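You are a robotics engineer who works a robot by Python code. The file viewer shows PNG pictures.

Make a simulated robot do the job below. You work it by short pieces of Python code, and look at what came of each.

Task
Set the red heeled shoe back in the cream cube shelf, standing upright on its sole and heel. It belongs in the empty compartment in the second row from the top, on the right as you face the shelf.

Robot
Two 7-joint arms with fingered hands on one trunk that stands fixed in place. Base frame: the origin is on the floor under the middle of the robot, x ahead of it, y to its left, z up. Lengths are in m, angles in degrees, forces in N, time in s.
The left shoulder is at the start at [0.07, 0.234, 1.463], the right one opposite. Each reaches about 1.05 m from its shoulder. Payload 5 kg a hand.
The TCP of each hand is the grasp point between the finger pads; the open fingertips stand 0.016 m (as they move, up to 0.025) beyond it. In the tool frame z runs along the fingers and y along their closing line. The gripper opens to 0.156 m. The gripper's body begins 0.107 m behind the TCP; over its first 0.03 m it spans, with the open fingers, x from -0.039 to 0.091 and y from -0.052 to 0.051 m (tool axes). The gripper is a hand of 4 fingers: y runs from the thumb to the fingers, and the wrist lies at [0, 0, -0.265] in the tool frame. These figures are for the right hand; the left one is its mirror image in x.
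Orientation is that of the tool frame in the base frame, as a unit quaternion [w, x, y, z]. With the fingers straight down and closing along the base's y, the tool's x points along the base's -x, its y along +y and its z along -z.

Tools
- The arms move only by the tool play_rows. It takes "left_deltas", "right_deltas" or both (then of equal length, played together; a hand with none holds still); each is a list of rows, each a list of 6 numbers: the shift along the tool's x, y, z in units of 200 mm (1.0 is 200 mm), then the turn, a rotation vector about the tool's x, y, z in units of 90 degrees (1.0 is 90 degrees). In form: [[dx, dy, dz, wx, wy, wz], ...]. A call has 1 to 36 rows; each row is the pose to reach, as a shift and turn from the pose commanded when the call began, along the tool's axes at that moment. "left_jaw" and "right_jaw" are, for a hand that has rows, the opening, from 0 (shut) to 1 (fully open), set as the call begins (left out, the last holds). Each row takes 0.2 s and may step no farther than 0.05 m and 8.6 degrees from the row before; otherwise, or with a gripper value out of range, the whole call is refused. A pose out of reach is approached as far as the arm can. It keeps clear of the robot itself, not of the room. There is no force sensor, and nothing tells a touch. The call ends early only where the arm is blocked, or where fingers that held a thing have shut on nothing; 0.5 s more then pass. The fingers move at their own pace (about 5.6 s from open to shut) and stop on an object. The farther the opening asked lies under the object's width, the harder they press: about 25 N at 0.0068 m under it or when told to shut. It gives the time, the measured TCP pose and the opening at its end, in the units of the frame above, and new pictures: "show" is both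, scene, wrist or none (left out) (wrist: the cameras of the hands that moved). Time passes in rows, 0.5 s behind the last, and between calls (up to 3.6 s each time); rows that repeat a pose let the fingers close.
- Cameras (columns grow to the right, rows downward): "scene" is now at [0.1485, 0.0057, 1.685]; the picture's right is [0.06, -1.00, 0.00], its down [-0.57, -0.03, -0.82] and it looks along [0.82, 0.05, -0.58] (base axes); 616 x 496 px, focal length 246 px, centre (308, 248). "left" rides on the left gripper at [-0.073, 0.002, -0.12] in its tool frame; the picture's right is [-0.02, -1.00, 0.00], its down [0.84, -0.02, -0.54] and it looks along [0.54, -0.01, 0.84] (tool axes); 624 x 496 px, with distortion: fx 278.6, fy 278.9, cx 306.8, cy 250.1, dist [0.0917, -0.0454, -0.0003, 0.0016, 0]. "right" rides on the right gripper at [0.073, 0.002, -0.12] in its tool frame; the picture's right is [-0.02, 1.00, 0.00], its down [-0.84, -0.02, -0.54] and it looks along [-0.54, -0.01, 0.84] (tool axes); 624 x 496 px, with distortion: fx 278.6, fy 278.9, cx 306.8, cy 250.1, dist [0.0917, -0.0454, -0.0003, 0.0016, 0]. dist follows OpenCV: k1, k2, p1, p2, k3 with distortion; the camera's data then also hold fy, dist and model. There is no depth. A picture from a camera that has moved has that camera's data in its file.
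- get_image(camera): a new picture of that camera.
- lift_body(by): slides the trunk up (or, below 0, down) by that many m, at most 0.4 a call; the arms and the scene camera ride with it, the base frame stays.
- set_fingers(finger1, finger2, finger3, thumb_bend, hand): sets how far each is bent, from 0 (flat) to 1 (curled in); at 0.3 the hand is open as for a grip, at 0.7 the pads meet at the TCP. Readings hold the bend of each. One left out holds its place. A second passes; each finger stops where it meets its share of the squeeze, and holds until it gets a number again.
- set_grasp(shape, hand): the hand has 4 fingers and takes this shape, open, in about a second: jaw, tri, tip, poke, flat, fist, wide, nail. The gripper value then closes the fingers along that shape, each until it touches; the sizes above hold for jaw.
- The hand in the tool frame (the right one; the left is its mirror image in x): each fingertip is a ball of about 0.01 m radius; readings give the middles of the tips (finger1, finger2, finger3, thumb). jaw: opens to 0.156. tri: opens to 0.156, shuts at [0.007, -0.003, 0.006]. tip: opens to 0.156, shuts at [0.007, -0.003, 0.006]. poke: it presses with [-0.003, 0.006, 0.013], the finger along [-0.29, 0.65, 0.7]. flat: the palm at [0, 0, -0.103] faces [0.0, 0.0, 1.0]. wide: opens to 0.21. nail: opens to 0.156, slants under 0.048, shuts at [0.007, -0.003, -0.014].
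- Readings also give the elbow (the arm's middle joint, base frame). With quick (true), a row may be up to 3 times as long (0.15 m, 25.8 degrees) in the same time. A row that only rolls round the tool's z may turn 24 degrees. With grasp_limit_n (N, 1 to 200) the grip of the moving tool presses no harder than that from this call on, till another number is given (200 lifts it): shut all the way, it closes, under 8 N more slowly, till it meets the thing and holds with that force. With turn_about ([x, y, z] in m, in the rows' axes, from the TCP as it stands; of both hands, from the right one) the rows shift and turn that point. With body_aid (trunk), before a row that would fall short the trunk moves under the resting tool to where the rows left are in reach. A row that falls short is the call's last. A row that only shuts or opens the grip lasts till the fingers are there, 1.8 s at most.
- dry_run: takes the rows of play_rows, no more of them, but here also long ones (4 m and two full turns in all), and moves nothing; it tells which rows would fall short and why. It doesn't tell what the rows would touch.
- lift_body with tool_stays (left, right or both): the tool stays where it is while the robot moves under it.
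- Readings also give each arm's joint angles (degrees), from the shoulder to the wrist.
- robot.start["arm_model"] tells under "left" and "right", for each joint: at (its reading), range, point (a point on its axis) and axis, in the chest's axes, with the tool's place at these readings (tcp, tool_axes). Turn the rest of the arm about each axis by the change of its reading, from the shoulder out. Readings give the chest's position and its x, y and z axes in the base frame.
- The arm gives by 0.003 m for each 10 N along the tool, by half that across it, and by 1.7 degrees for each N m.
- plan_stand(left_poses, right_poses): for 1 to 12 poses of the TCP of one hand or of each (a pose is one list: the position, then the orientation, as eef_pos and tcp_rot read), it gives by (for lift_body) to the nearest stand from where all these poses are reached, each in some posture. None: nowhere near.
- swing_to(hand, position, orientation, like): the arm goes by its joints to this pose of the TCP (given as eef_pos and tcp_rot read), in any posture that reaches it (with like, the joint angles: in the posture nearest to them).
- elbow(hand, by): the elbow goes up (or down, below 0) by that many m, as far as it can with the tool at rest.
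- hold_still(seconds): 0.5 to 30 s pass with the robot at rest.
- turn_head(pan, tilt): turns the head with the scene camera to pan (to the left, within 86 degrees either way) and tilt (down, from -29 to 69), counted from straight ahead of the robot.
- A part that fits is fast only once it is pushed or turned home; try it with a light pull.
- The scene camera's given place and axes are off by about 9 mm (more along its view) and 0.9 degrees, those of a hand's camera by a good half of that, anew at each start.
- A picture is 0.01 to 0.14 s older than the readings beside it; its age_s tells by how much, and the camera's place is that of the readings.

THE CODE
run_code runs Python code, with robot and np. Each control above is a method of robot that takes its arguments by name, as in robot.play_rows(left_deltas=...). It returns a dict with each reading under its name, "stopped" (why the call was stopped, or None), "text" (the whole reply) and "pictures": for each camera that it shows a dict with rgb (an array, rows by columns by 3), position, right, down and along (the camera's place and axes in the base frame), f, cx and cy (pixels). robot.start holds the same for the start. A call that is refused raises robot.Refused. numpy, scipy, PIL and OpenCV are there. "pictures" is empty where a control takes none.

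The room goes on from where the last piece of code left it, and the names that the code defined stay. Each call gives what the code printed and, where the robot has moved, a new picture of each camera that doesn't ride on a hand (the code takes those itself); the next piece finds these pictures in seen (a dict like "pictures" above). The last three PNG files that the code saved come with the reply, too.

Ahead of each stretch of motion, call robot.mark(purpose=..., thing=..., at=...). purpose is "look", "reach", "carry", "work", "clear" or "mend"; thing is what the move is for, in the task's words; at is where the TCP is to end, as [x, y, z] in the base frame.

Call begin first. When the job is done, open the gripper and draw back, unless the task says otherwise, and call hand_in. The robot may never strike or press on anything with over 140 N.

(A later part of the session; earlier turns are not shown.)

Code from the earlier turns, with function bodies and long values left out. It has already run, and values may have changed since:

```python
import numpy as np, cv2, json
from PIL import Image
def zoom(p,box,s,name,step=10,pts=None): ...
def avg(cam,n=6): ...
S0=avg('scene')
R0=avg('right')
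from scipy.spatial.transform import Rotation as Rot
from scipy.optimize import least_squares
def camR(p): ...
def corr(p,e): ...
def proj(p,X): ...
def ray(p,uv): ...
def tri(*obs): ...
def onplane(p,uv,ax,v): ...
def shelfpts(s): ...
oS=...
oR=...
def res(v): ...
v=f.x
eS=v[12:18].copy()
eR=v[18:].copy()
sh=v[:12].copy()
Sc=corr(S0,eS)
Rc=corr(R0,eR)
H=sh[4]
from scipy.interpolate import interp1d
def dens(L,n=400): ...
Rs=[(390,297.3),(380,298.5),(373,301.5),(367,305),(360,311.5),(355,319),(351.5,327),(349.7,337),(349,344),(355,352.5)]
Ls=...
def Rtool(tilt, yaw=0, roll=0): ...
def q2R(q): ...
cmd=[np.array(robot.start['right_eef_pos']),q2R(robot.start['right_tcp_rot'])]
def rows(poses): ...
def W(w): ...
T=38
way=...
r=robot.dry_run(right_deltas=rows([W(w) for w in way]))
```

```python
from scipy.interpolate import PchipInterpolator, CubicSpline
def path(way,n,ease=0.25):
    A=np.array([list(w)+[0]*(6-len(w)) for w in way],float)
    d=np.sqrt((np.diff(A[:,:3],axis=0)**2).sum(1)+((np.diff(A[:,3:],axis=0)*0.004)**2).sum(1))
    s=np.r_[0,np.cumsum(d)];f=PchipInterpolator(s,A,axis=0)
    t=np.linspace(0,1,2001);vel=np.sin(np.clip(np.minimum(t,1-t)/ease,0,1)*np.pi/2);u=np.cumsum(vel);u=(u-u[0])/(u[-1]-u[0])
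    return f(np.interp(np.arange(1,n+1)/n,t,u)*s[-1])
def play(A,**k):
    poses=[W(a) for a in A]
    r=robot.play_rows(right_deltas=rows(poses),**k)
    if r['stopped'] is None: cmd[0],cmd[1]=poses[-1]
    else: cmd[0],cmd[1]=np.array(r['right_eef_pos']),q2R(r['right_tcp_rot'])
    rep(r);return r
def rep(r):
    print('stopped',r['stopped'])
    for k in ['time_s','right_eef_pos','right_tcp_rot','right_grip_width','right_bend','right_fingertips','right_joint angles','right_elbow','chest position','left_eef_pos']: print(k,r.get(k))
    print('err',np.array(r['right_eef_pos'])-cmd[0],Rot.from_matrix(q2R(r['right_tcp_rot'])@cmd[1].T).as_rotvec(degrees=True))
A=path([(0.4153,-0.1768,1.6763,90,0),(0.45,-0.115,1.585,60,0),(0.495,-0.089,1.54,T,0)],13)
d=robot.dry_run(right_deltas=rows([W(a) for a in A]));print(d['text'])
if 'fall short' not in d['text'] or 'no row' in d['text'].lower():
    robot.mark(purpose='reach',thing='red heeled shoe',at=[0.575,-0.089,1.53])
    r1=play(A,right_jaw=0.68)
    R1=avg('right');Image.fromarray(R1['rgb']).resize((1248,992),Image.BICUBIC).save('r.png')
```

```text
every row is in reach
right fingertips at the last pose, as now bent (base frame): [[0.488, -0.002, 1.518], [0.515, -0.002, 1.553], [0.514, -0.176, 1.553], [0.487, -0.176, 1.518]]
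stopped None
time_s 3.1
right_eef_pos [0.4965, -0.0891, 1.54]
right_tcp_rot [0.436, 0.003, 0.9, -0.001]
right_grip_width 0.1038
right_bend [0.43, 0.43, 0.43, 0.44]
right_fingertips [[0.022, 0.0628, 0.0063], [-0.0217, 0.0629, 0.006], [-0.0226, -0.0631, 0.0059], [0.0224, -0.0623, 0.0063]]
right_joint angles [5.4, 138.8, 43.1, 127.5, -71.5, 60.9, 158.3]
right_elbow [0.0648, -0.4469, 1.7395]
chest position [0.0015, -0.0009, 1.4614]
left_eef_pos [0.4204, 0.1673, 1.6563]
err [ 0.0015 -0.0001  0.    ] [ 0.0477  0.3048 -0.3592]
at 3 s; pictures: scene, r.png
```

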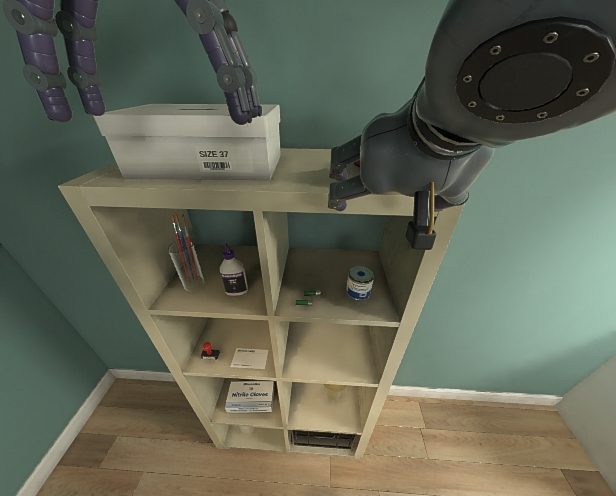

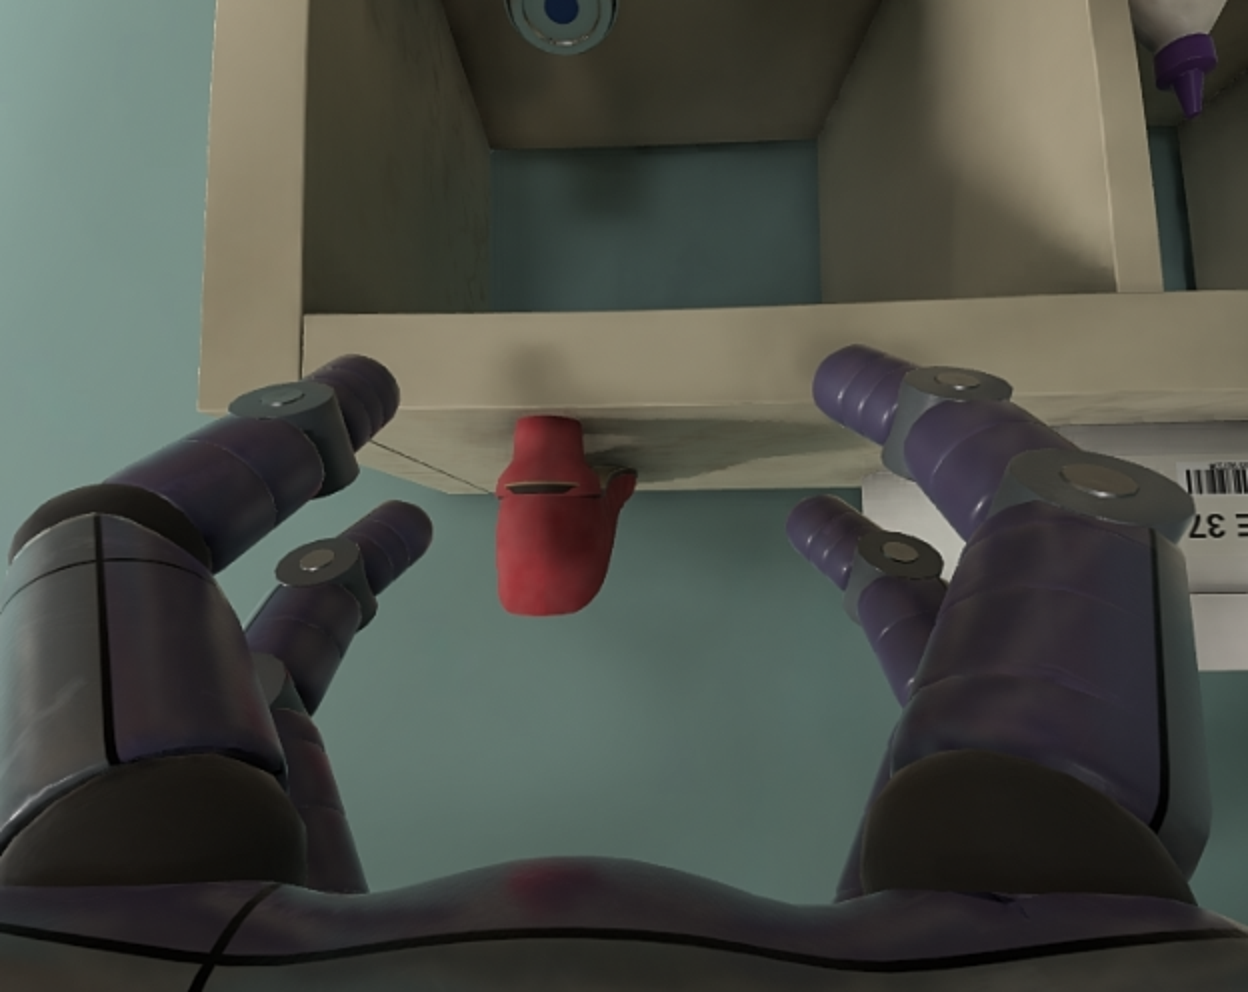

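```python
R1=avg('right');S1=avg('scene')
print({k:v for k,v in R1.items() if k!='rgb'})
R1c=corr(R1,eR)
pts=shelfpts(sh)
for k in pts: print(k,proj(R1c,pts[k])[0])
old=np.array([[0.542,-0.0899,1.5815],[0.5499,-0.0906,1.4909],[0.5397,-0.0891,1.525]])
zoom(R1,(220,160,340,320),7,'r.png',10,proj(R1c,old))
zoom(R1,(85,50,325,270),5,'a.png',20,proj(R1c,np.array(list(pts.values()))))
zoom(R1,(380,40,620,270),5,'b.png',20,proj(R1c,np.array(list(pts.values()))))
```

```text
{'position': array([ 0.3575, -0.0872,  1.5531]), 'right': array([0.0194, 0.9996, 0.0196]), 'down': array([ 0.0912, -0.0213,  0.9956]), 'along': array([ 0.9956, -0.0176, -0.0916]), 'f': 278.6, 'cx': 306.8, 'cy': 250.1, 'fy': 278.9, 'dist': array([ 0.0917, -0.0454, -0.0003,  0.0016,  0.    ]), 'model': 'radial', 'age_s': 0.047}
TFR [ 96.6387 199.565 ]
TFRs [148.7543 199.1506]
TBR [223.3264 244.6497]
TBRs [244.2354 244.3183]
UR [149.8506 149.9282]
B1R [ 173.8981 -143.4193]
B1Rb [ 178.1387 -148.6228]
B2R [329.3157 351.9   ]
B2Rb [344.2509 432.9043]
B3R [ 837.1763 4391.1148]
FR [ 1791.1633 11748.9747]
TFL [-206.924   295.9514]
TFLs [183.3902 261.6038]
UL [219.1672 264.9014]
B1L [-65.7701 526.8883]
UDl [587.3157 138.4267]
UDr [562.9032 139.0227]
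B1D [ 495.1282 -127.5818]
B2D [238.077  519.2167]
FL [-6709.9574 18759.1896]
B1BR [243.6722  72.0131]
B1BD [407.5764  66.8236]
at 3 s; pictures: r.png, a.png, b.png
```

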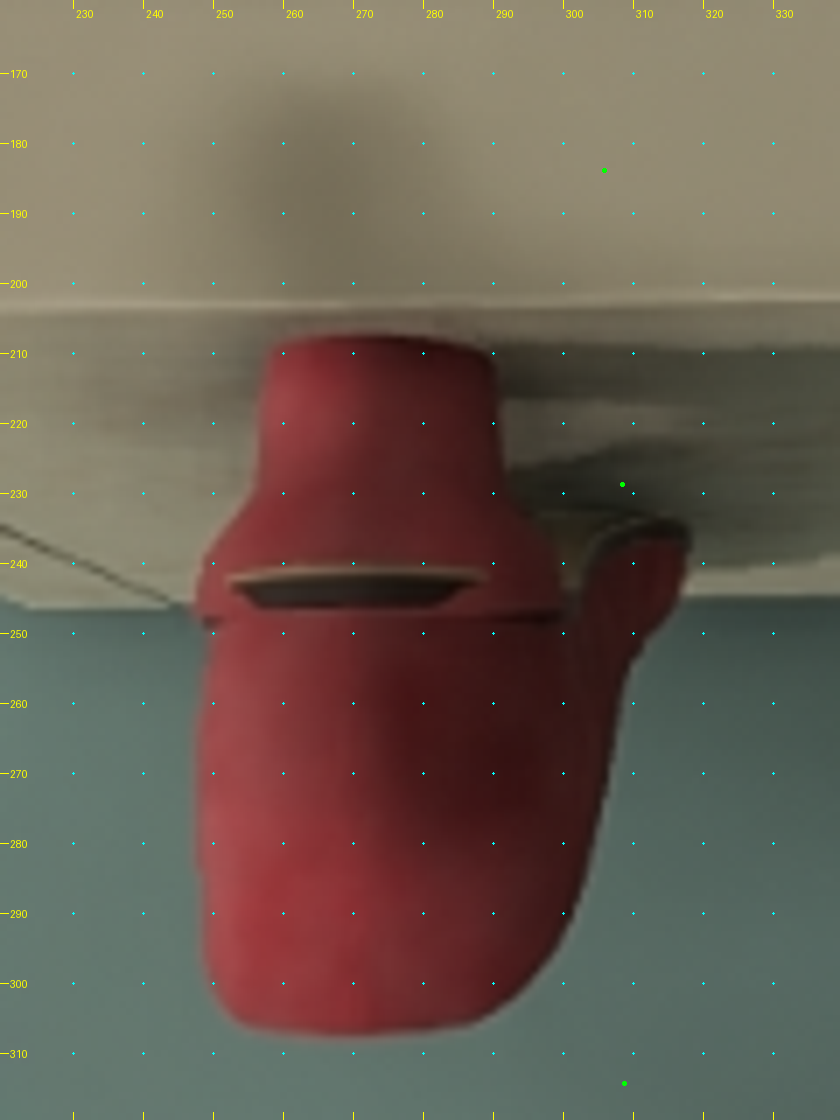

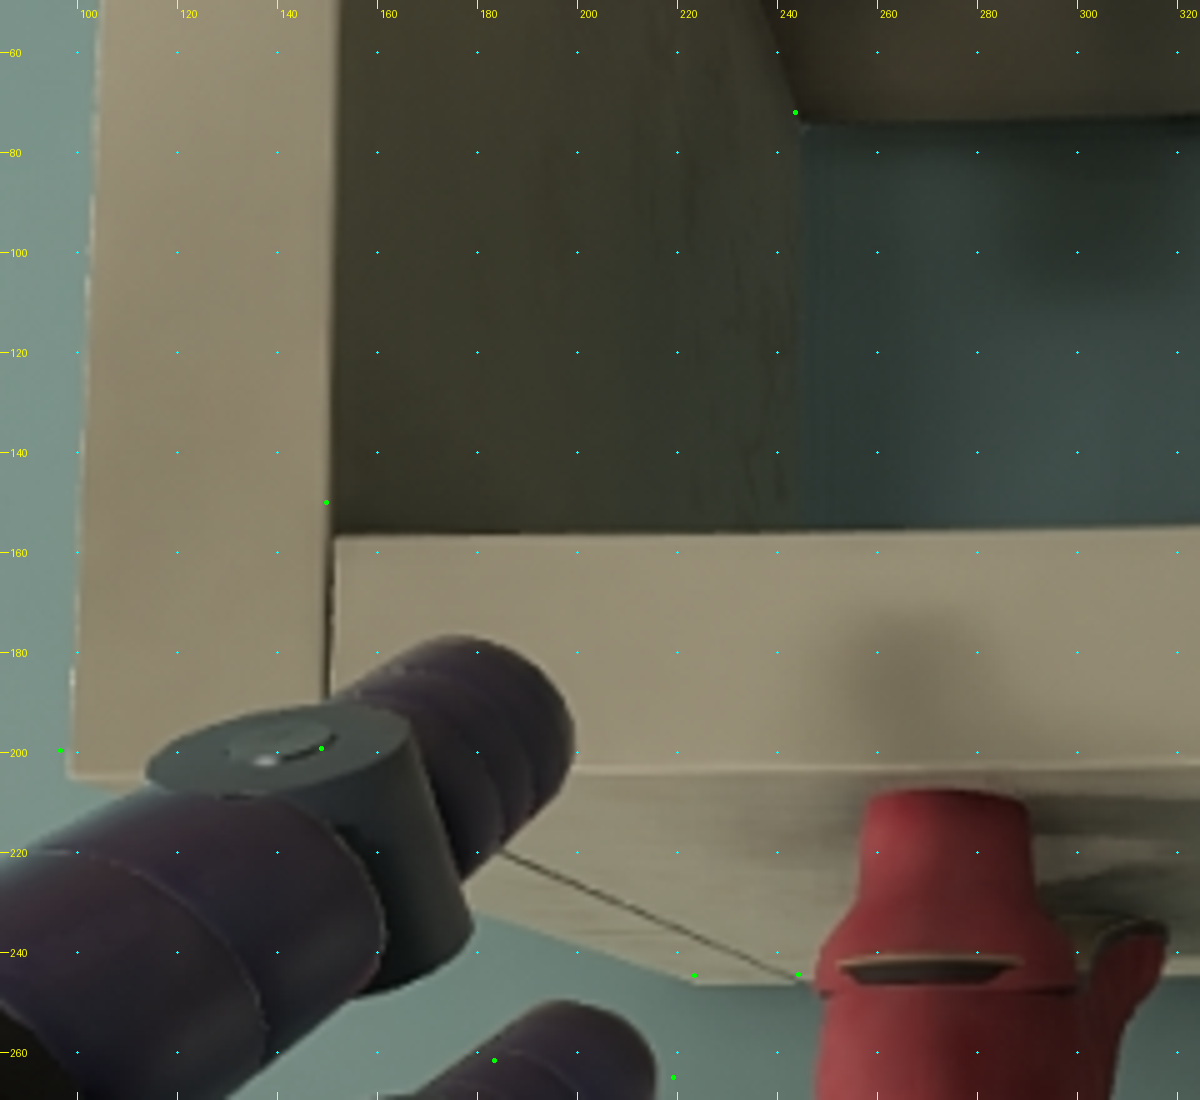

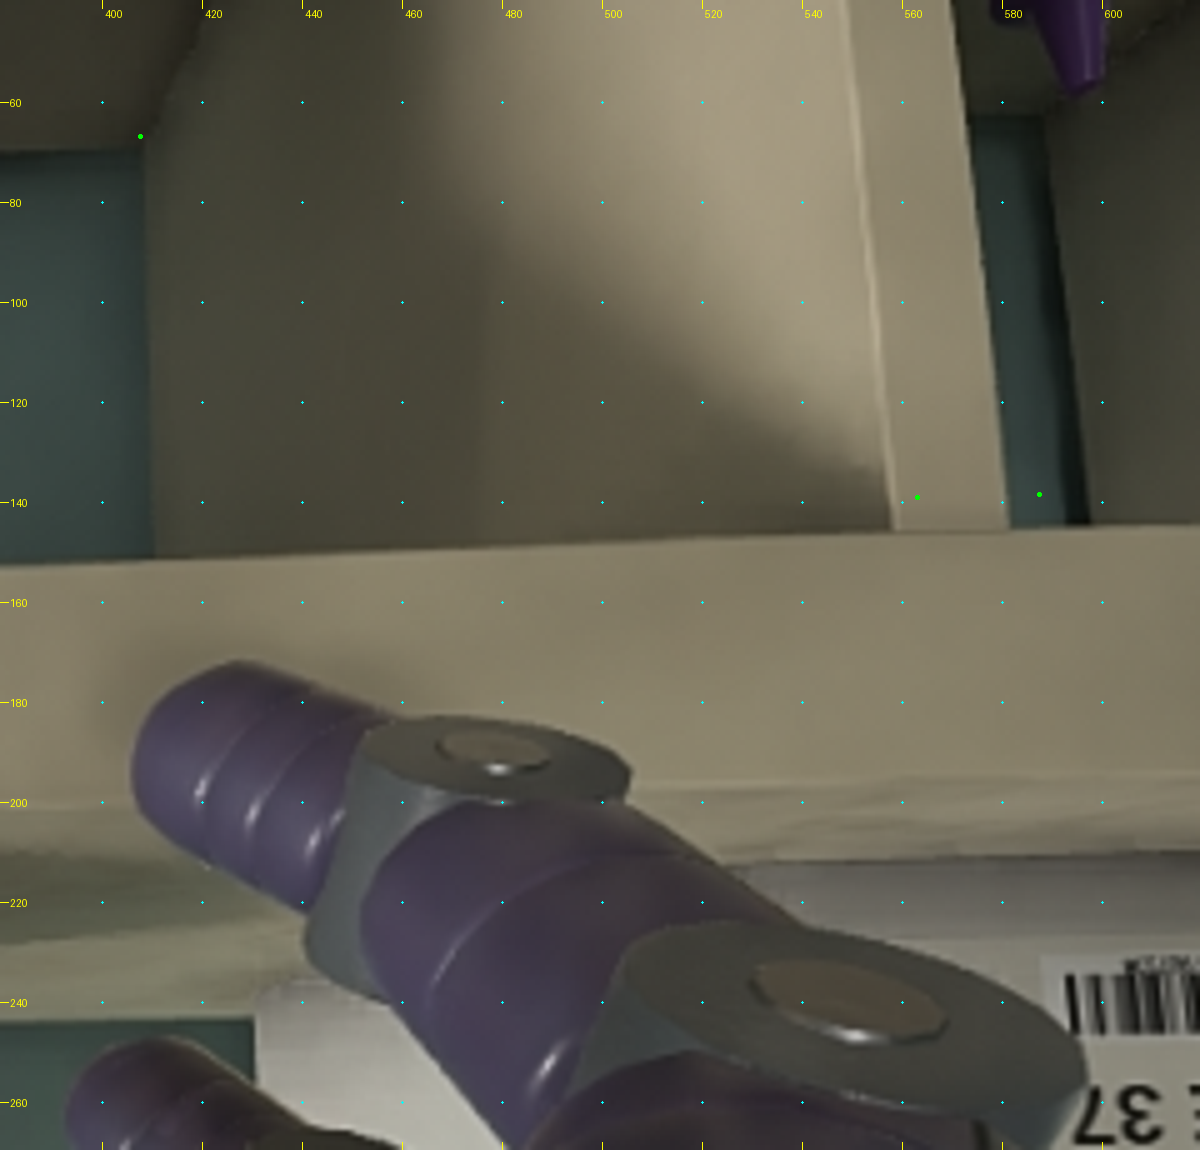

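```python
oR1={'TFR':(98.3,205.2),'TBR':(223.5,246.4),'TBRs':(244.7,246.3),'UR':(151.3,156.7),'UDl':(581.4,145.4),'UDr':(557.8,145.8),'B1BR':(244.8,74.7),'B1BD':(408,69.2)}
tips1=np.array(r1['right_fingertips'])@q2R(r1['right_tcp_rot']).T+r1['right_eef_pos']
print(proj(corr(R1,eR),tips1))
def res(v):
    s=v[:12];eS=v[12:18];eR=v[18:24];pts=shelfpts(s);r=[]
    for o,p in((oS,corr(S0,eS)),(oR,corr(corr(R0,eR),v[24:30])),(oR1,corr(corr(R1,eR),v[30:36]))):
        for k,uv in o.items(): r+=list((proj(p,pts[k])[0]-uv)/0.5)
    r+=list(eS[:3]/[.005,.005,.008])+list(eS[3:]/np.radians(.6))+list(eR[:3]/.0035)+list(eR[3:]/np.radians(.35))
    for e in (v[24:30],v[30:36]): r+=list(e[:3]/.0007)+list(e[3:]/np.radians(.15))
    return np.array(r)
f=least_squares(res,np.r_[v[:24],np.zeros(12)]);v=f.x;sd=np.sqrt(np.diag(np.linalg.inv(f.jac.T@f.jac)))
print(v[:12],sd[:12],v[12:18],v[18:24],v[24:],np.round(f.fun,1),sep='\n')
eS=v[12:18].copy();eR=v[18:24].copy();sh=v[:12].copy();H=sh[4]
Sc=corr(S0,eS);Rc=corr(corr(R0,eR),v[24:30]);R1c=corr(corr(R1,eR),v[30:36])
print(proj(corr(R1,eR),tips1))
for n,a,b in [('top back',(385,149.8),(392,297.3)),('heel bot',(373.5,202),(374,253)),('sole rear',(377,185.3),(382,261.7)),('throat',(359,157),(368,356.5))]:
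    print(n,*tri((Sc,a),(Rc,b)))
for n,uv,z in [('toe',(364,374.5),H+.015),('ball R',(339,340),H+.005),('ball L',(390,345),H+.02),('waist R',(355,297),H+.02),('heelR',(360,277),H+.03),('heelL',(399,273),H+.03)]:
    print(n,onplane(Rc,uv,2,z))
for n,uv,z in [('ball L',(343.5,169),H+.005)]:
    print(n,onplane(Sc,uv,2,z))
for n,uv,x in [('heel L',(362.7,197),.57),('heel R',(381,198),.565),('seat L',(359.5,180),.575),('seat R',(389.6,181),.565),('top R',(393.8,151),.56),('topL',(370,150.5),.57)]:
    print(n,onplane(Sc,uv,0,x))
print('new')
print('heel rear',onplane(R1c,(272,207.5),2,H),'ball L',onplane(R1c,(318,235),2,H+.003))
zoom(R1,(150,160,460,320),4,'r.png',20,proj(corr(R1,eR),tips1))
zoom(S1,(310,110,480,250),7,'a.png',10)
```

```text
[[439.4728 194.4791]
 [420.776  268.9022]
 [197.5664 273.5282]
 [177.1778 198.7178]]
[ 0.5828 -0.2649 -0.0037  0.7815  1.4955  0.3295  0.0424  0.042   0.0187  1.1341  0.7995  0.3584]
[0.0014 0.0031 0.0037 0.0023 0.0015 0.0015 0.0004 0.0004 0.0005 0.0021 0.0029 0.0062]
[ 0.0021  0.006   0.0031 -0.0043  0.0087 -0.0001]
[ 0.0011  0.0041 -0.0085  0.0009 -0.0027 -0.0052]
[-0.0006  0.0005 -0.      0.0004  0.0001 -0.0003  0.0007 -0.0003 -0.0003 -0.0003 -0.0006 -0.0007]
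[ 1.  -0.3 -0.9 -0.2  0.5  0.3 -0.7  0.1  0.7 -0.3 -0.2  0.  -0.2  0.2  0.4  0.3  0.2  0.3  0.1  0.  -1.6 -0.3  0.3 -0.2  1.2 -0.1 -1.   0.1  0.1
  1.2 -0.3  0.6  0.2 -0.  -0.8 -0.5 -0.6 -0.2  1.3  0.1 -0.3 -0.2  0.  -0.7 -1.3  1.7  0.3  0.4 -0.2 -0.8 -0.2 -0.7 -0.1  0.2  0.  -0.3  0.2  0.7
 -0.3 -0.5 -0.3  0.8  0.2  0.   1.   0.4 -0.2 -1.3  1.  -1.1 -0.3  0.6  0.6 -0.1  0.3  0.1 -0.2 -0.3 -0.1 -0.6  0.4 -0.1  0.5  0.3 -0.9  0.  -1.3
  0.5  0.4  1.2  0.4 -0.4  0.8 -0.   0.3  1.2 -2.4  0.2 -0.4 -0.9 -0.9  0.7 -0.1  0.2  0.  -0.1  1.  -0.4 -0.4 -0.1 -0.2 -0.3]
[[432.8317 195.271 ]
 [415.7308 266.8591]
 [200.6101 271.1083]
 [181.6515 199.0398]]
top back [ 0.5426 -0.0921  1.5851] [array([-0.5, -0.5]), array([-1. , -0.7])]
heel bot [ 0.5476 -0.0909  1.4962] [array([0.2, 0.2]), array([0.3, 0.2])]
sole rear [ 0.5375 -0.0894  1.5302] [array([0.1, 0.1]), array([0.2, 0.2])]
throat [ 0.7276 -0.0852  1.5219] [array([0.8, 0.8]), array([1.5, 1.2])]
toe [ 0.7878 -0.0868  1.5105]
ball R [ 0.7125 -0.1313  1.5005]
ball L [ 0.7057 -0.0545  1.5155]
waist R [ 0.6066 -0.1147  1.5155]
heelR [ 0.5639 -0.1128  1.5255]
heelL [ 0.5582 -0.0654  1.5255]
ball L [ 0.7128 -0.0491  1.5005]
heel L [ 0.57   -0.0749  1.4955]
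heel R [ 0.565  -0.1067  1.4966]
seat L [ 0.575  -0.066   1.5251]
seat R [ 0.565  -0.1157  1.5282]
top R [ 0.56   -0.1114  1.5786]
topL [ 0.57   -0.0759  1.5763]
new
heel rear [ 0.5971 -0.1216  1.4955] ball L [ 0.7522 -0.0772  1.4985]
at 3 s; pictures: r.png, a.png
```

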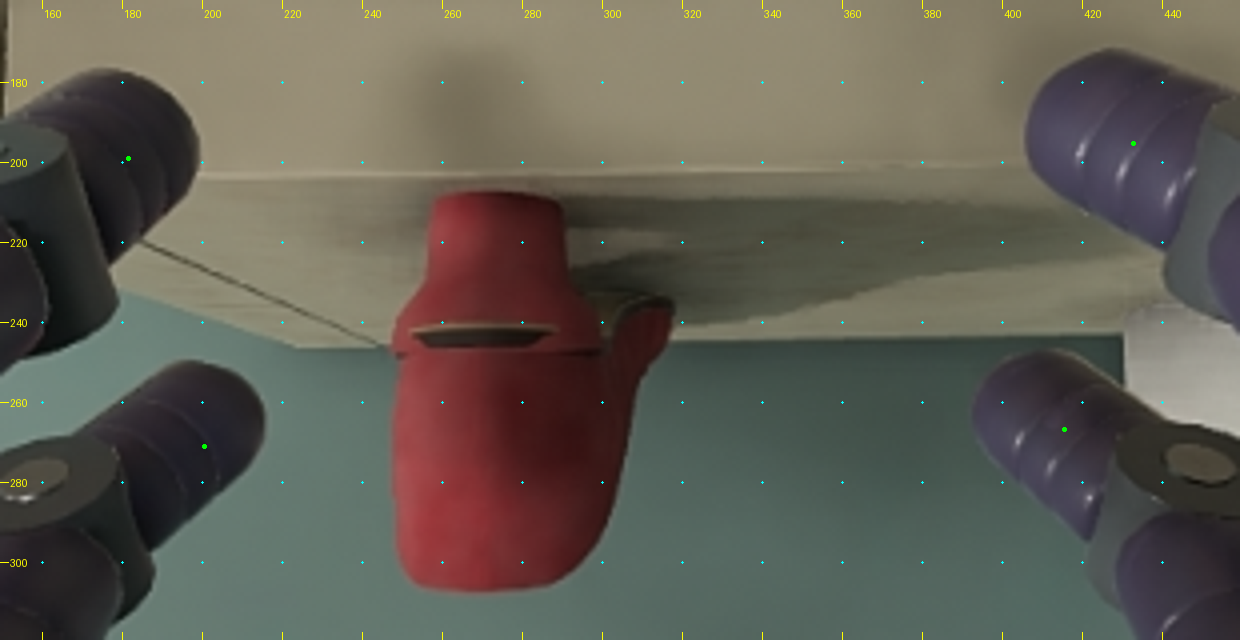

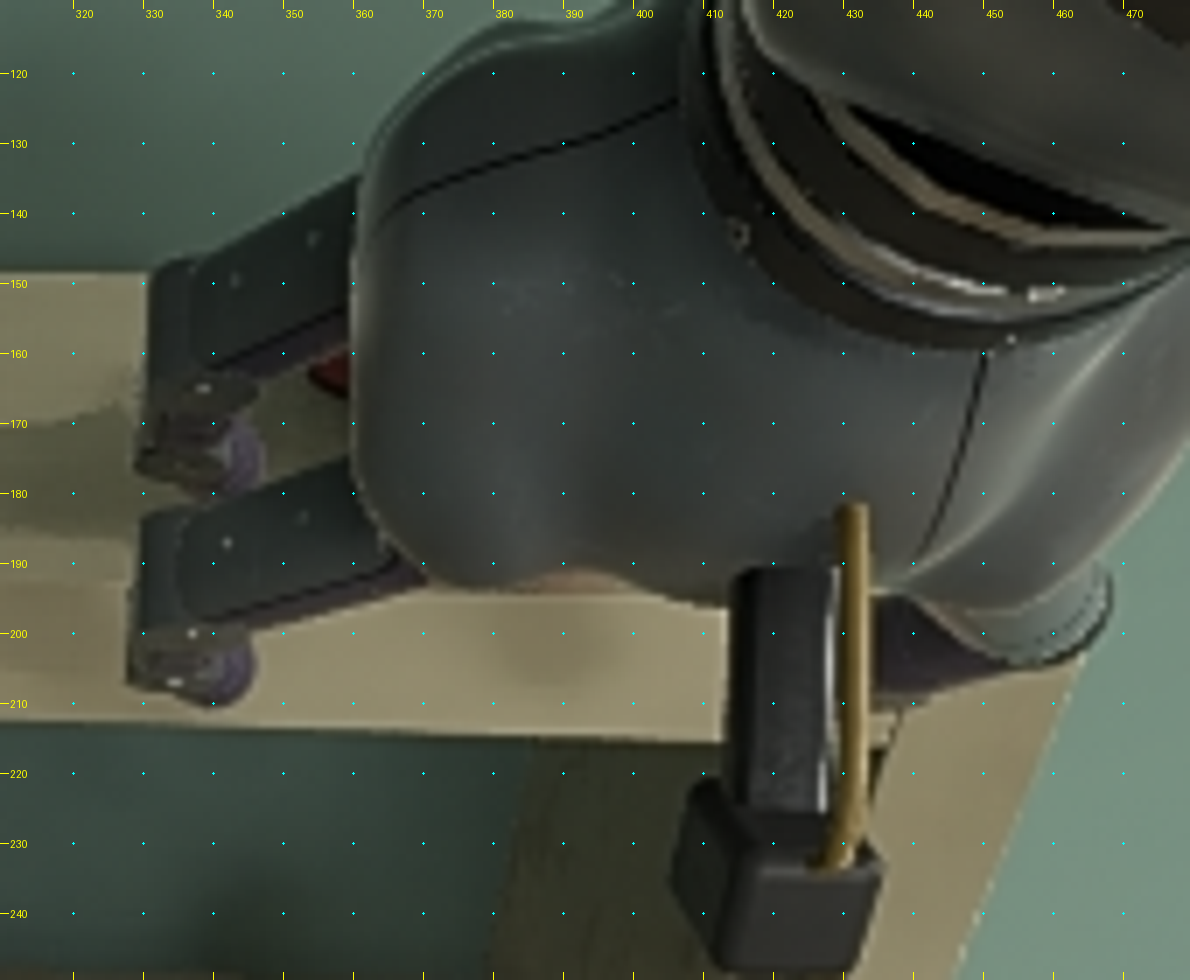

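```python
S1c=corr(S1,eS)
print('ball L',*tri((S1c,(353.3,163.3)),(R1c,(318.3,236))), onplane(S1c,(353.3,163.3),2,H+.005))
for n,uv,x in [('sole rear',(270.5,243.5),.587),('top back',(268,307.5),.592),('heel R',(258,210),.613),('heel L',(290,211.5),.613),('neck R',(255.7,229),.613),('neck L',(291.7,229),.615),('flare R',(249,239),.613),('flare L',(298.5,239),.615),('seat R',(247,246),.613),('seat L',(300,246),.615),('cnt R',(249.5,251),.613),('cnt R',(247.3,270),.615),('cnt R',(248.3,295),.612),('L',(306.5,268),.665),('L',(304,282),.64),('L',(300,295),.62)]:
    print(n,onplane(R1c,uv,0,x)-[0,0,H])
for yc in(-0.0900,):
  print(yc)
  for uv in Rs:
    d=ray(Rc,uv);o=Rc['position'];best=None
    for w in Ls:
        d2=ray(Rc,w)*[1,-1,1];o2=o*[1,-1,1]+[0,2*yc,0]
        t=np.linalg.lstsq(np.c_[d,-d2],o2-o,rcond=None)[0];e=np.linalg.norm(o+d*t[0]-o2-d2*t[1])
        if best is None or e<best[0]:best=(e,o+d*t[0])
    X=best[1];Xn=np.array([X[0]+.0495,-0.1222+(yc-X[1]),X[2]]);print(uv,'xnew %.3f halfw %.3f h %.3f'%(X[0]+.0495,yc-X[1],X[2]-H),proj(R1c,Xn))
```

```text
ball L [ 0.7618 -0.0764  1.4984] [array([ 0.1, -0.1]), array([ 0.1, -0.1])] [ 0.7543 -0.0753  1.5005]
sole rear [ 0.587  -0.1216  0.034 ]
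top back [ 0.592  -0.1244  0.0886]
heel R [ 0.613  -0.1375 -0.0018]
heel L [ 0.613  -0.1066  0.0002]
neck R [ 0.613  -0.1397  0.0167]
neck L [ 0.615  -0.1053  0.0169]
flare R [ 0.613  -0.1461  0.0262]
flare L [ 0.615  -0.0988  0.0267]
seat R [ 0.613  -0.1479  0.0329]
seat L [ 0.615  -0.0974  0.0335]
cnt R [ 0.613  -0.1455  0.0378]
cnt R [ 0.615  -0.148   0.0557]
cnt R [ 0.612  -0.1461  0.079 ]
L [ 0.665  -0.0926  0.0532]
L [ 0.64   -0.0948  0.0684]
L [ 0.62   -0.0982  0.0803]
-0.09
(390, 297.3) xnew 0.593 halfw 0.003 h 0.090 [[274.3034 308.4867]]
(380, 298.5) xnew 0.596 halfw 0.012 h 0.088 [[285.5673 305.5587]]
(373, 301.5) xnew 0.603 halfw 0.019 h 0.086 [[293.1941 302.4873]]
(367, 305) xnew 0.613 halfw 0.023 h 0.080 [[298.6671 295.4132]]
(360, 311.5) xnew 0.636 halfw 0.027 h 0.068 [[303.5309 281.298 ]]
(355, 319) xnew 0.664 halfw 0.029 h 0.053 [[305.8402 267.3863]]
(351.5, 327) xnew 0.693 halfw 0.030 h 0.040 [[307.1358 257.7512]]
(349.7, 337) xnew 0.721 halfw 0.030 h 0.033 [[307.5151 254.068 ]]
(349, 344) xnew 0.738 halfw 0.030 h 0.032 [[307.7618 254.4177]]
(355, 352.5) xnew 0.754 halfw 0.020 h 0.034 [[301.4069 256.8681]]
at 3 s; pictures: none, as the robot has not moved
```

```python
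G=(0.6232,-0.1220,H+0.0385,T,1.5)
z2=sh[10]
for (bx,by,yw) in [(0.41,-0.27,55),(0.42,-0.25,58),(0.40,-0.30,50),(0.43,-0.22,62)]:
    way=[(0.56,-0.119,1.538,T,1),G,(0.615,-0.122,1.565,T,1.5),(0.54,-0.17,1.57,T,yw*.35),(0.47,(by-0.17)/2,1.57,T,yw*.7),(bx,by,1.56,T,yw)]+[(bx,by,z,T,yw) for z in np.arange(1.5,0.95,-0.05)]+[(bx,-0.22,0.90,T,yw),(0.45,-0.18,0.88,T,40),(0.5,-0.13,0.875,T,25),(0.56,-0.08,0.87,T,10),(0.66,-0.054,0.86,T,0),(0.66,-0.054,0.838,T,0),(0.5,-0.054,0.88,T,0)]
    print(bx,by,yw,len(way),robot.dry_run(right_deltas=rows([W(w) for w in way]))['text'])
```

```text
0.41 -0.27 55 24 right hand would fall short: row 21, 22, 23, 24 (row 21: the arm would meet the robot's body; short by 0.01 m and 2.0 degrees; another posture of the arm reaches the last pose; with body_aid the robot looks for a place from which the rows are in reach)
right fingertips at the last pose, as now bent (base frame): [[0.493, 0.009, 0.858], [0.52, 0.009, 0.893], [0.519, -0.117, 0.893], [0.492, -0.116, 0.858]]
0.42 -0.25 58 24 right hand would fall short: row 21, 22, 23, 24 (row 21: the arm would meet the robot's body; short by 0.02 m and 4.0 degrees; another posture of the arm reaches the last pose; with body_aid the robot looks for a place from which the rows are in reach)
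right fingertips at the last pose, as now bent (base frame): [[0.493, 0.009, 0.858], [0.52, 0.009, 0.893], [0.519, -0.117, 0.893], [0.492, -0.116, 0.858]]
0.4 -0.3 50 24 right hand would fall short: row 21, 22, 23, 24 (row 21: joint 5, 7 at its end (1 is at the shoulder); short by 0.02 m and 4.0 degrees; another posture of the arm reaches the last pose; with body_aid the robot looks for a place from which the rows are in reach)
right fingertips at the last pose, as now bent (base frame): [[0.493, 0.009, 0.858], [0.52, 0.009, 0.893], [0.519, -0.117, 0.893], [0.492, -0.116, 0.858]]
0.43 -0.22 62 24 right hand would fall short: row 21, 22, 23, 24 (row 21: the arm would meet the robot's body; short by 0.016 m and 3.0 degrees; another posture of the arm reaches the last pose; with body_aid the robot looks for a place from which the rows are in reach)
right fingertips at the last pose, as now bent (base frame): [[0.493, 0.009, 0.858], [0.52, 0.009, 0.893], [0.519, -0.117, 0.893], [0.492, -0.116, 0.858]]
at 3 s; pictures: scene
```

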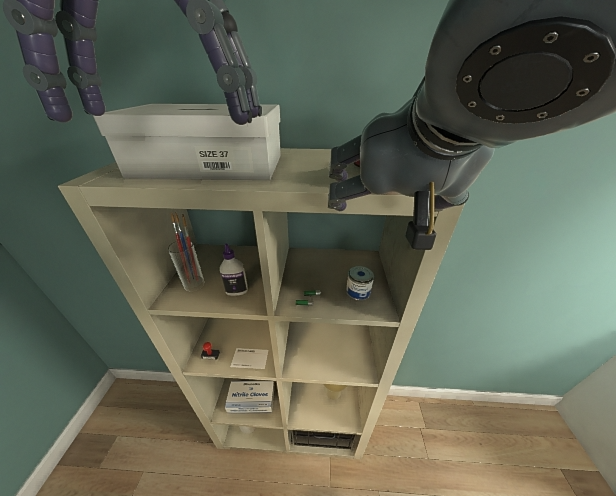

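```python
for dz,(bx,by,yw) in [(0.69,(0.40,-0.21,50)),(0.4,(0.41,-0.27,55))]:
    way=[(0.56,-0.119,1.538,T,1),G,(0.615,-0.122,1.565,T,1.5),(0.54,-0.14,1.57,T,yw*.35),(0.47,(by-0.14)/2,1.57,T,yw*.7),(bx,by,1.57,T,yw)]+[(bx,by,z,T,yw) for z in np.arange(1.5,0.9+dz,-0.05)]+[(bx,by,0.88+dz,T,yw),(0.45,-0.17,0.88+dz,T,38),(0.5,-0.13,0.875+dz,T,25),(0.56,-0.08,0.87+dz,T,10),(0.66,-0.054,0.86+dz,T,1.5),(0.66,-0.054,0.838+dz,T,1.5),(0.5,-0.06,0.87+dz,T,3)]
    print(dz,len(way),robot.dry_run(right_deltas=rows([W(w) for w in way]))['text'])
R1b=avg('right',3)
print(np.abs(R1b['rgb'].astype(float)-R1['rgb'])[200:315,240:325].mean())
zoom(R1b,(150,160,460,320),4,'r.png',20)
```

```text
0.69 13 every row is in reach
right fingertips at the last pose, as now bent (base frame): [[0.489, 0.002, 1.538], [0.516, 0.004, 1.573], [0.523, -0.122, 1.573], [0.496, -0.123, 1.538]]
0.4 17 right hand would fall short: row 12, 13, 14, 15, 16, 17 (row 12: joint 4 at its end (1 is at the shoulder); short by 0.048 m and 8.0 degrees; the last pose is in reach with the trunk moved by -0.05 m; with body_aid the robot looks for a place from which the rows are in reach)
right fingertips at the last pose, as now bent (base frame): [[0.489, 0.002, 1.248], [0.516, 0.004, 1.283], [0.523, -0.122, 1.283], [0.496, -0.123, 1.248]]
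1.2534015345268543
at 3 s; pictures: scene, r.png
```

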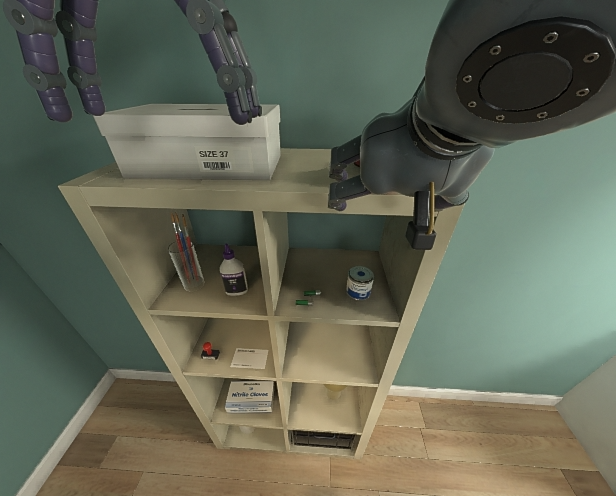

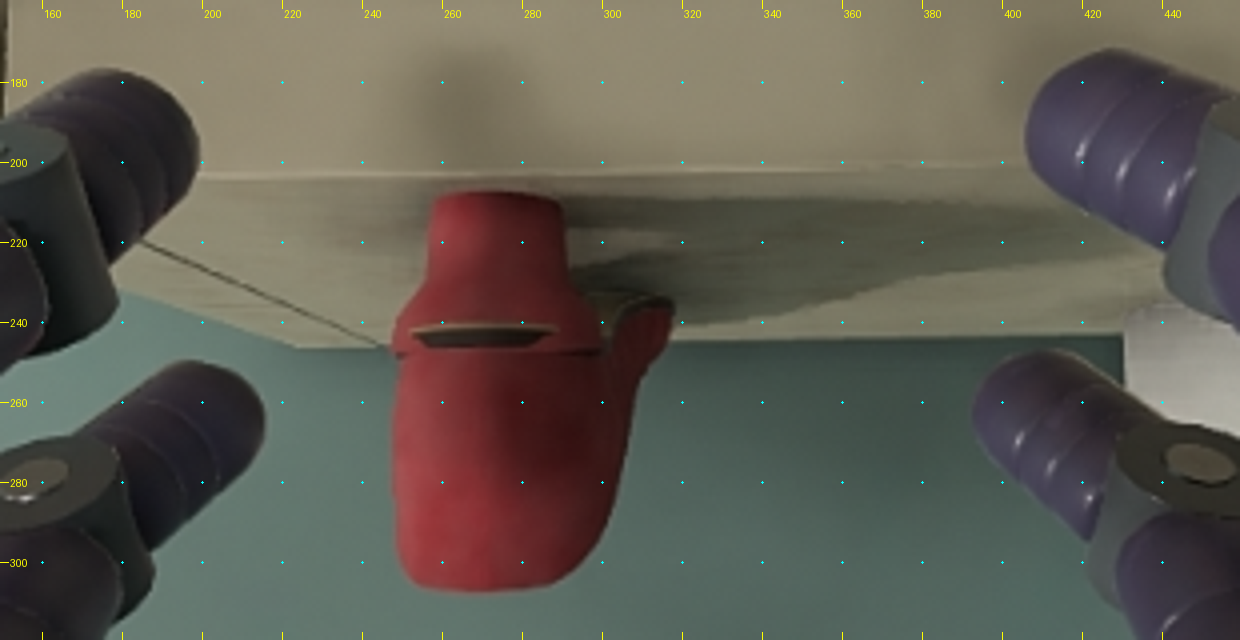

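```python
G=(0.622,-0.1220,H+0.039,T,1.5)
robot.mark(purpose='reach',thing='red heeled shoe',at=list(map(float,G[:3])))
A=path([(0.495,-0.089,1.54,T,0),(0.56,-0.119,1.539,T,1.2),G],10,0.35)
r2=play(A,right_jaw=0.58)
R2=avg('right');Image.fromarray(R2['rgb']).resize((1248,992),Image.BICUBIC).save('r.png')
R2c=corr(corr(R2,eR),v[30:36])
model=np.array([[0.5971,-0.1216,H],[0.587,-0.1216,H+.034],[0.592,-0.1244,H+.0886],[0.613,-0.1397,H+.0167],[0.615,-0.1053,H+.0169],[0.613,-0.1479,H+.033],[0.615,-0.0974,H+.0335],[0.7618,-0.0764,H+.003],[0.5833,-0.12,H],[0.5833,-0.12,H-.042]])
zoom(R2,(170,100,450,400),4,'a.png',20,proj(R2c,model))
```

```text
stopped None
time_s 5.7
right_eef_pos [0.6222, -0.1216, 1.5335]
right_tcp_rot [0.439, -0.011, 0.898, 0.006]
right_grip_width 0.0897
right_bend [0.47, 0.47, 0.47, 0.47]
right_fingertips [[0.0227, 0.0538, 0.0057], [-0.022, 0.0543, 0.0061], [-0.022, -0.0539, 0.0054], [0.0221, -0.0548, 0.0058]]
right_joint angles [-12.5, 136.6, 43.6, 114.4, -82.7, 56.5, 150.4]
right_elbow [0.154, -0.4562, 1.7233]
chest position [-0.0007, -0.0006, 1.4625]
left_eef_pos [0.4193, 0.1677, 1.6553]
err [ 0.0002  0.0004 -0.001 ] [ 0.0668 -0.1038 -0.0651]
at 6 s; pictures: scene, r.png, a.png
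```

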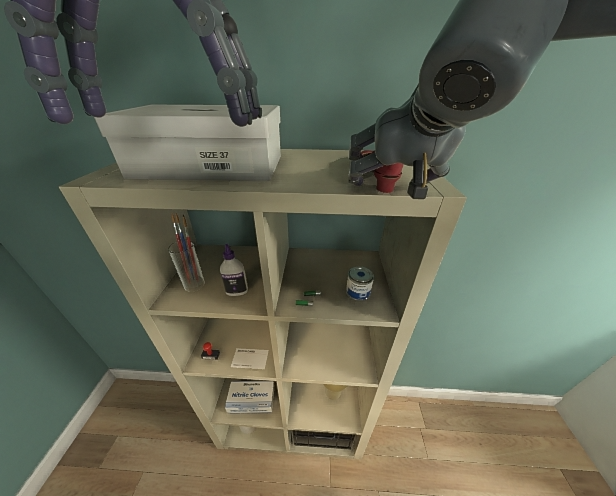

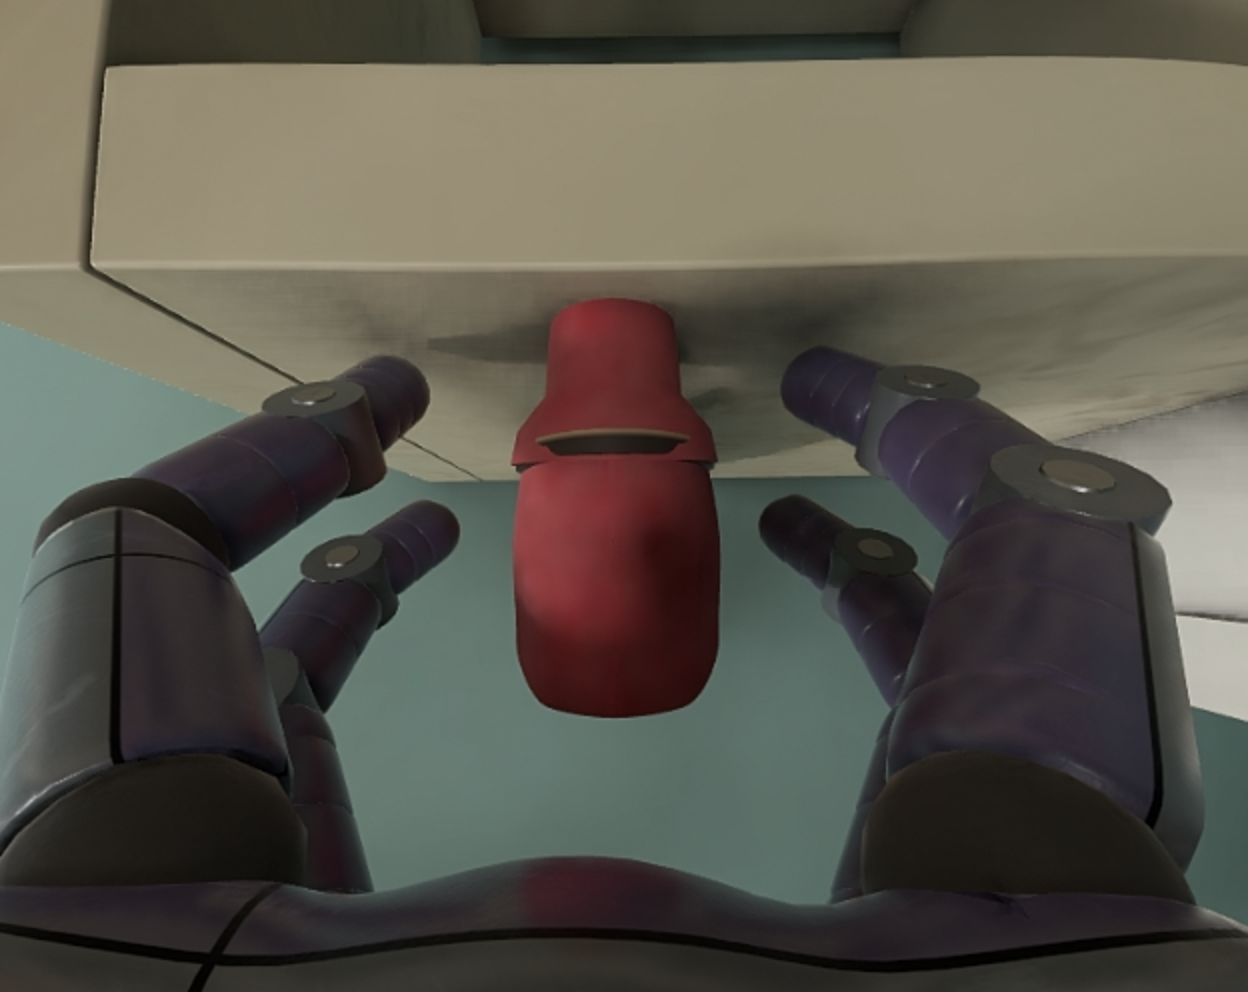

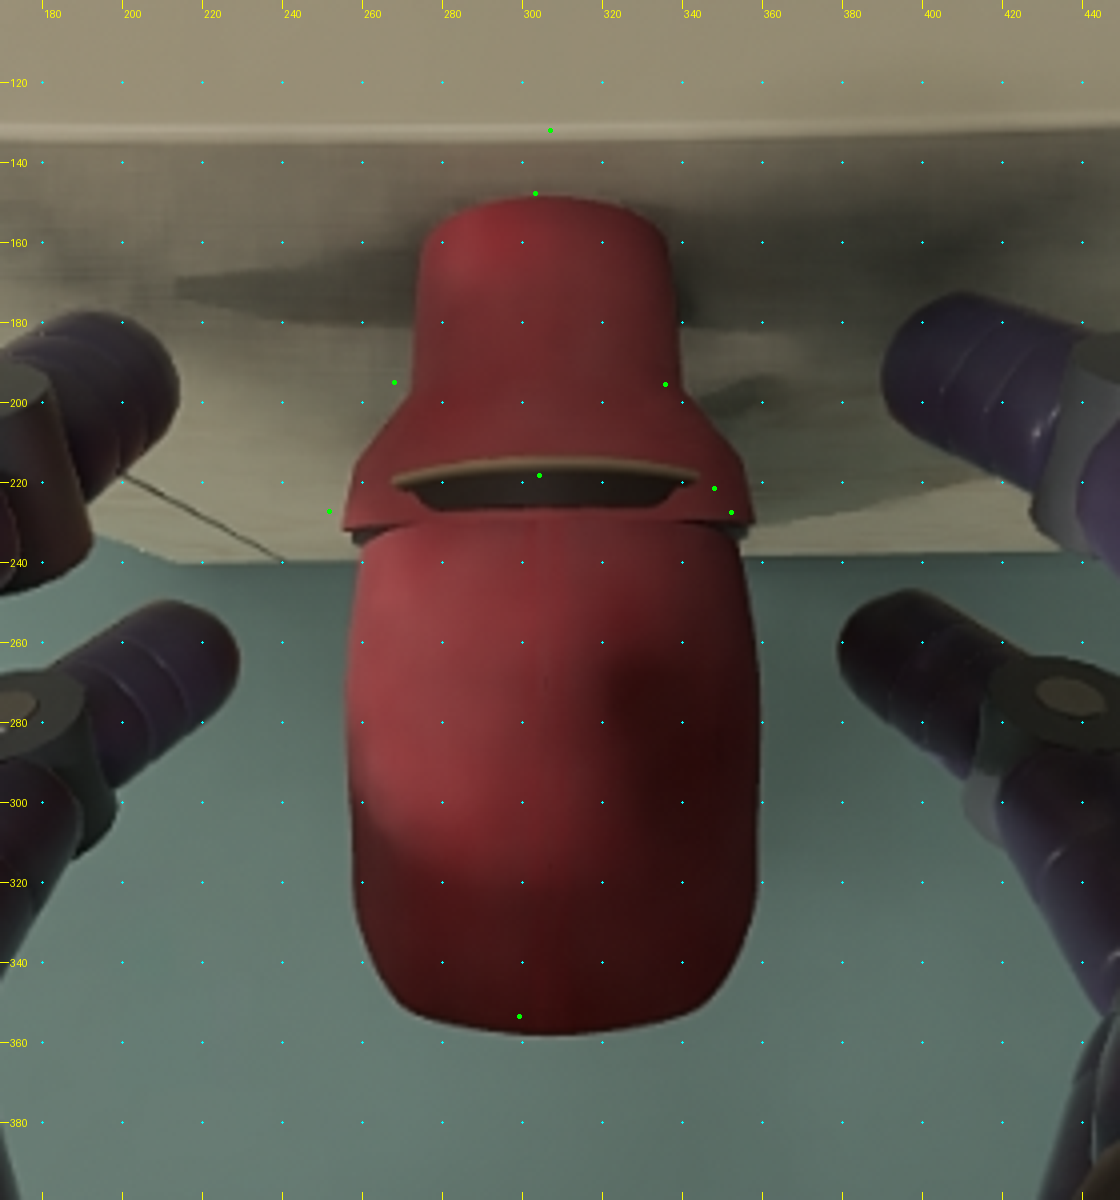

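```python
G=(0.622,-0.1203,H+0.039,T,1.5)
r3=play([G]*9,right_jaw=0.0)
R3=avg('right');Image.fromarray(R3['rgb']).resize((1248,992),Image.BICUBIC).save('r.png')
r=robot.get_image(camera='right');print(r['text'])
```

```text
stopped None
time_s 8.0
right_eef_pos [0.6228, -0.1218, 1.5328]
right_tcp_rot [0.439, -0.011, 0.898, 0.006]
right_grip_width 0.0388
right_bend [0.61, 0.57, 0.58, 0.61]
right_fingertips [[0.0224, 0.0267, 0.0055], [-0.0223, 0.035, 0.0061], [-0.0218, -0.0324, 0.006], [0.0217, -0.0249, 0.0062]]
right_joint angles [-12.5, 136.8, 43.7, 114.4, -82.6, 56.5, 150.6]
right_elbow [0.1525, -0.4605, 1.722]
chest position [-0.0003, -0.0004, 1.4625]
left_eef_pos [0.4197, 0.1679, 1.6551]
err [ 0.0008 -0.0015 -0.0017] [ 0.0668 -0.1038 -0.0651]
taken
at 8 s; pictures: scene, r.png
```

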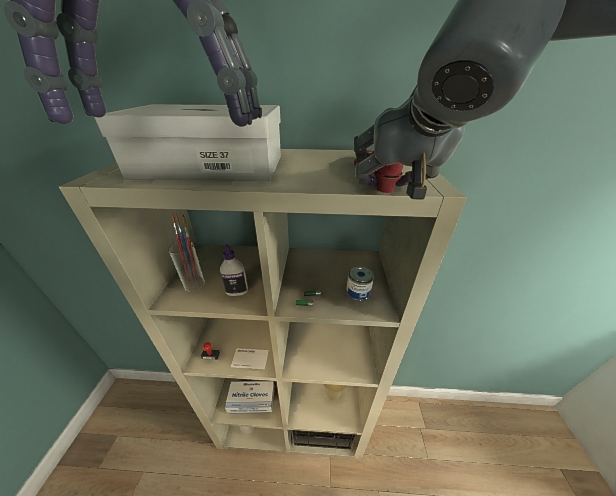

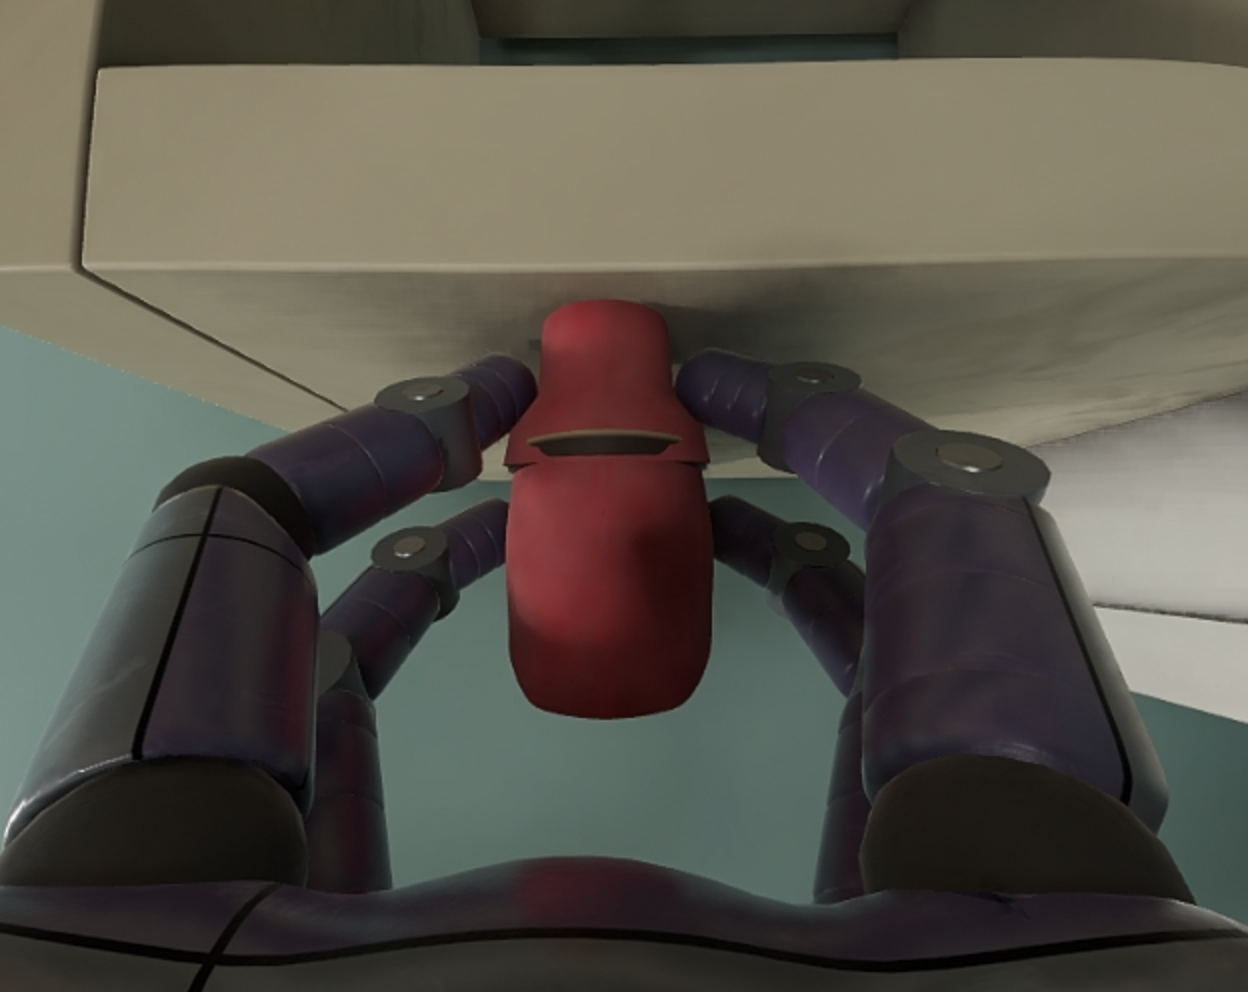

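```python
robot.mark(purpose='carry',thing='red heeled shoe',at=[0.66,-0.054,float(z2+0.039)])
L1=(0.618,-0.1203,H+0.072,T,1.5)
r4=play(path([G,L1],5,0.4))
R4=avg('right');Image.fromarray(R4['rgb']).resize((1248,992),Image.BICUBIC).save('r.png')
def side(ps,box,s,name):
    ims=[]
    for p in ps:
        zoom(p,box,s,'/tmp/t.jpg',20);ims.append(np.array(Image.open('/tmp/t.jpg')))
    Image.fromarray(np.hstack(ims)).save(name)
side([R3,R4],(230,130,380,380),4,'a.png')
```

```text
stopped None
time_s 9.3
right_eef_pos [0.6194, -0.1207, 1.5664]
right_tcp_rot [0.437, -0.01, 0.899, 0.006]
right_grip_width 0.0388
right_bend [0.61, 0.57, 0.59, 0.61]
right_fingertips [[0.0224, 0.0267, 0.0055], [-0.0223, 0.035, 0.0061], [-0.0223, -0.0316, 0.0058], [0.0221, -0.0251, 0.005]]
right_joint angles [-11.1, 136.9, 45.1, 111.4, -78.6, 59.0, 146.6]
right_elbow [0.1467, -0.4546, 1.7251]
chest position [0.0007, 0.0005, 1.4629]
left_eef_pos [0.4201, 0.1684, 1.6543]
err [ 0.0014 -0.0004 -0.0011] [ 0.1137  0.1531 -0.1682]
at 9 s; pictures: scene, r.png, a.png
```

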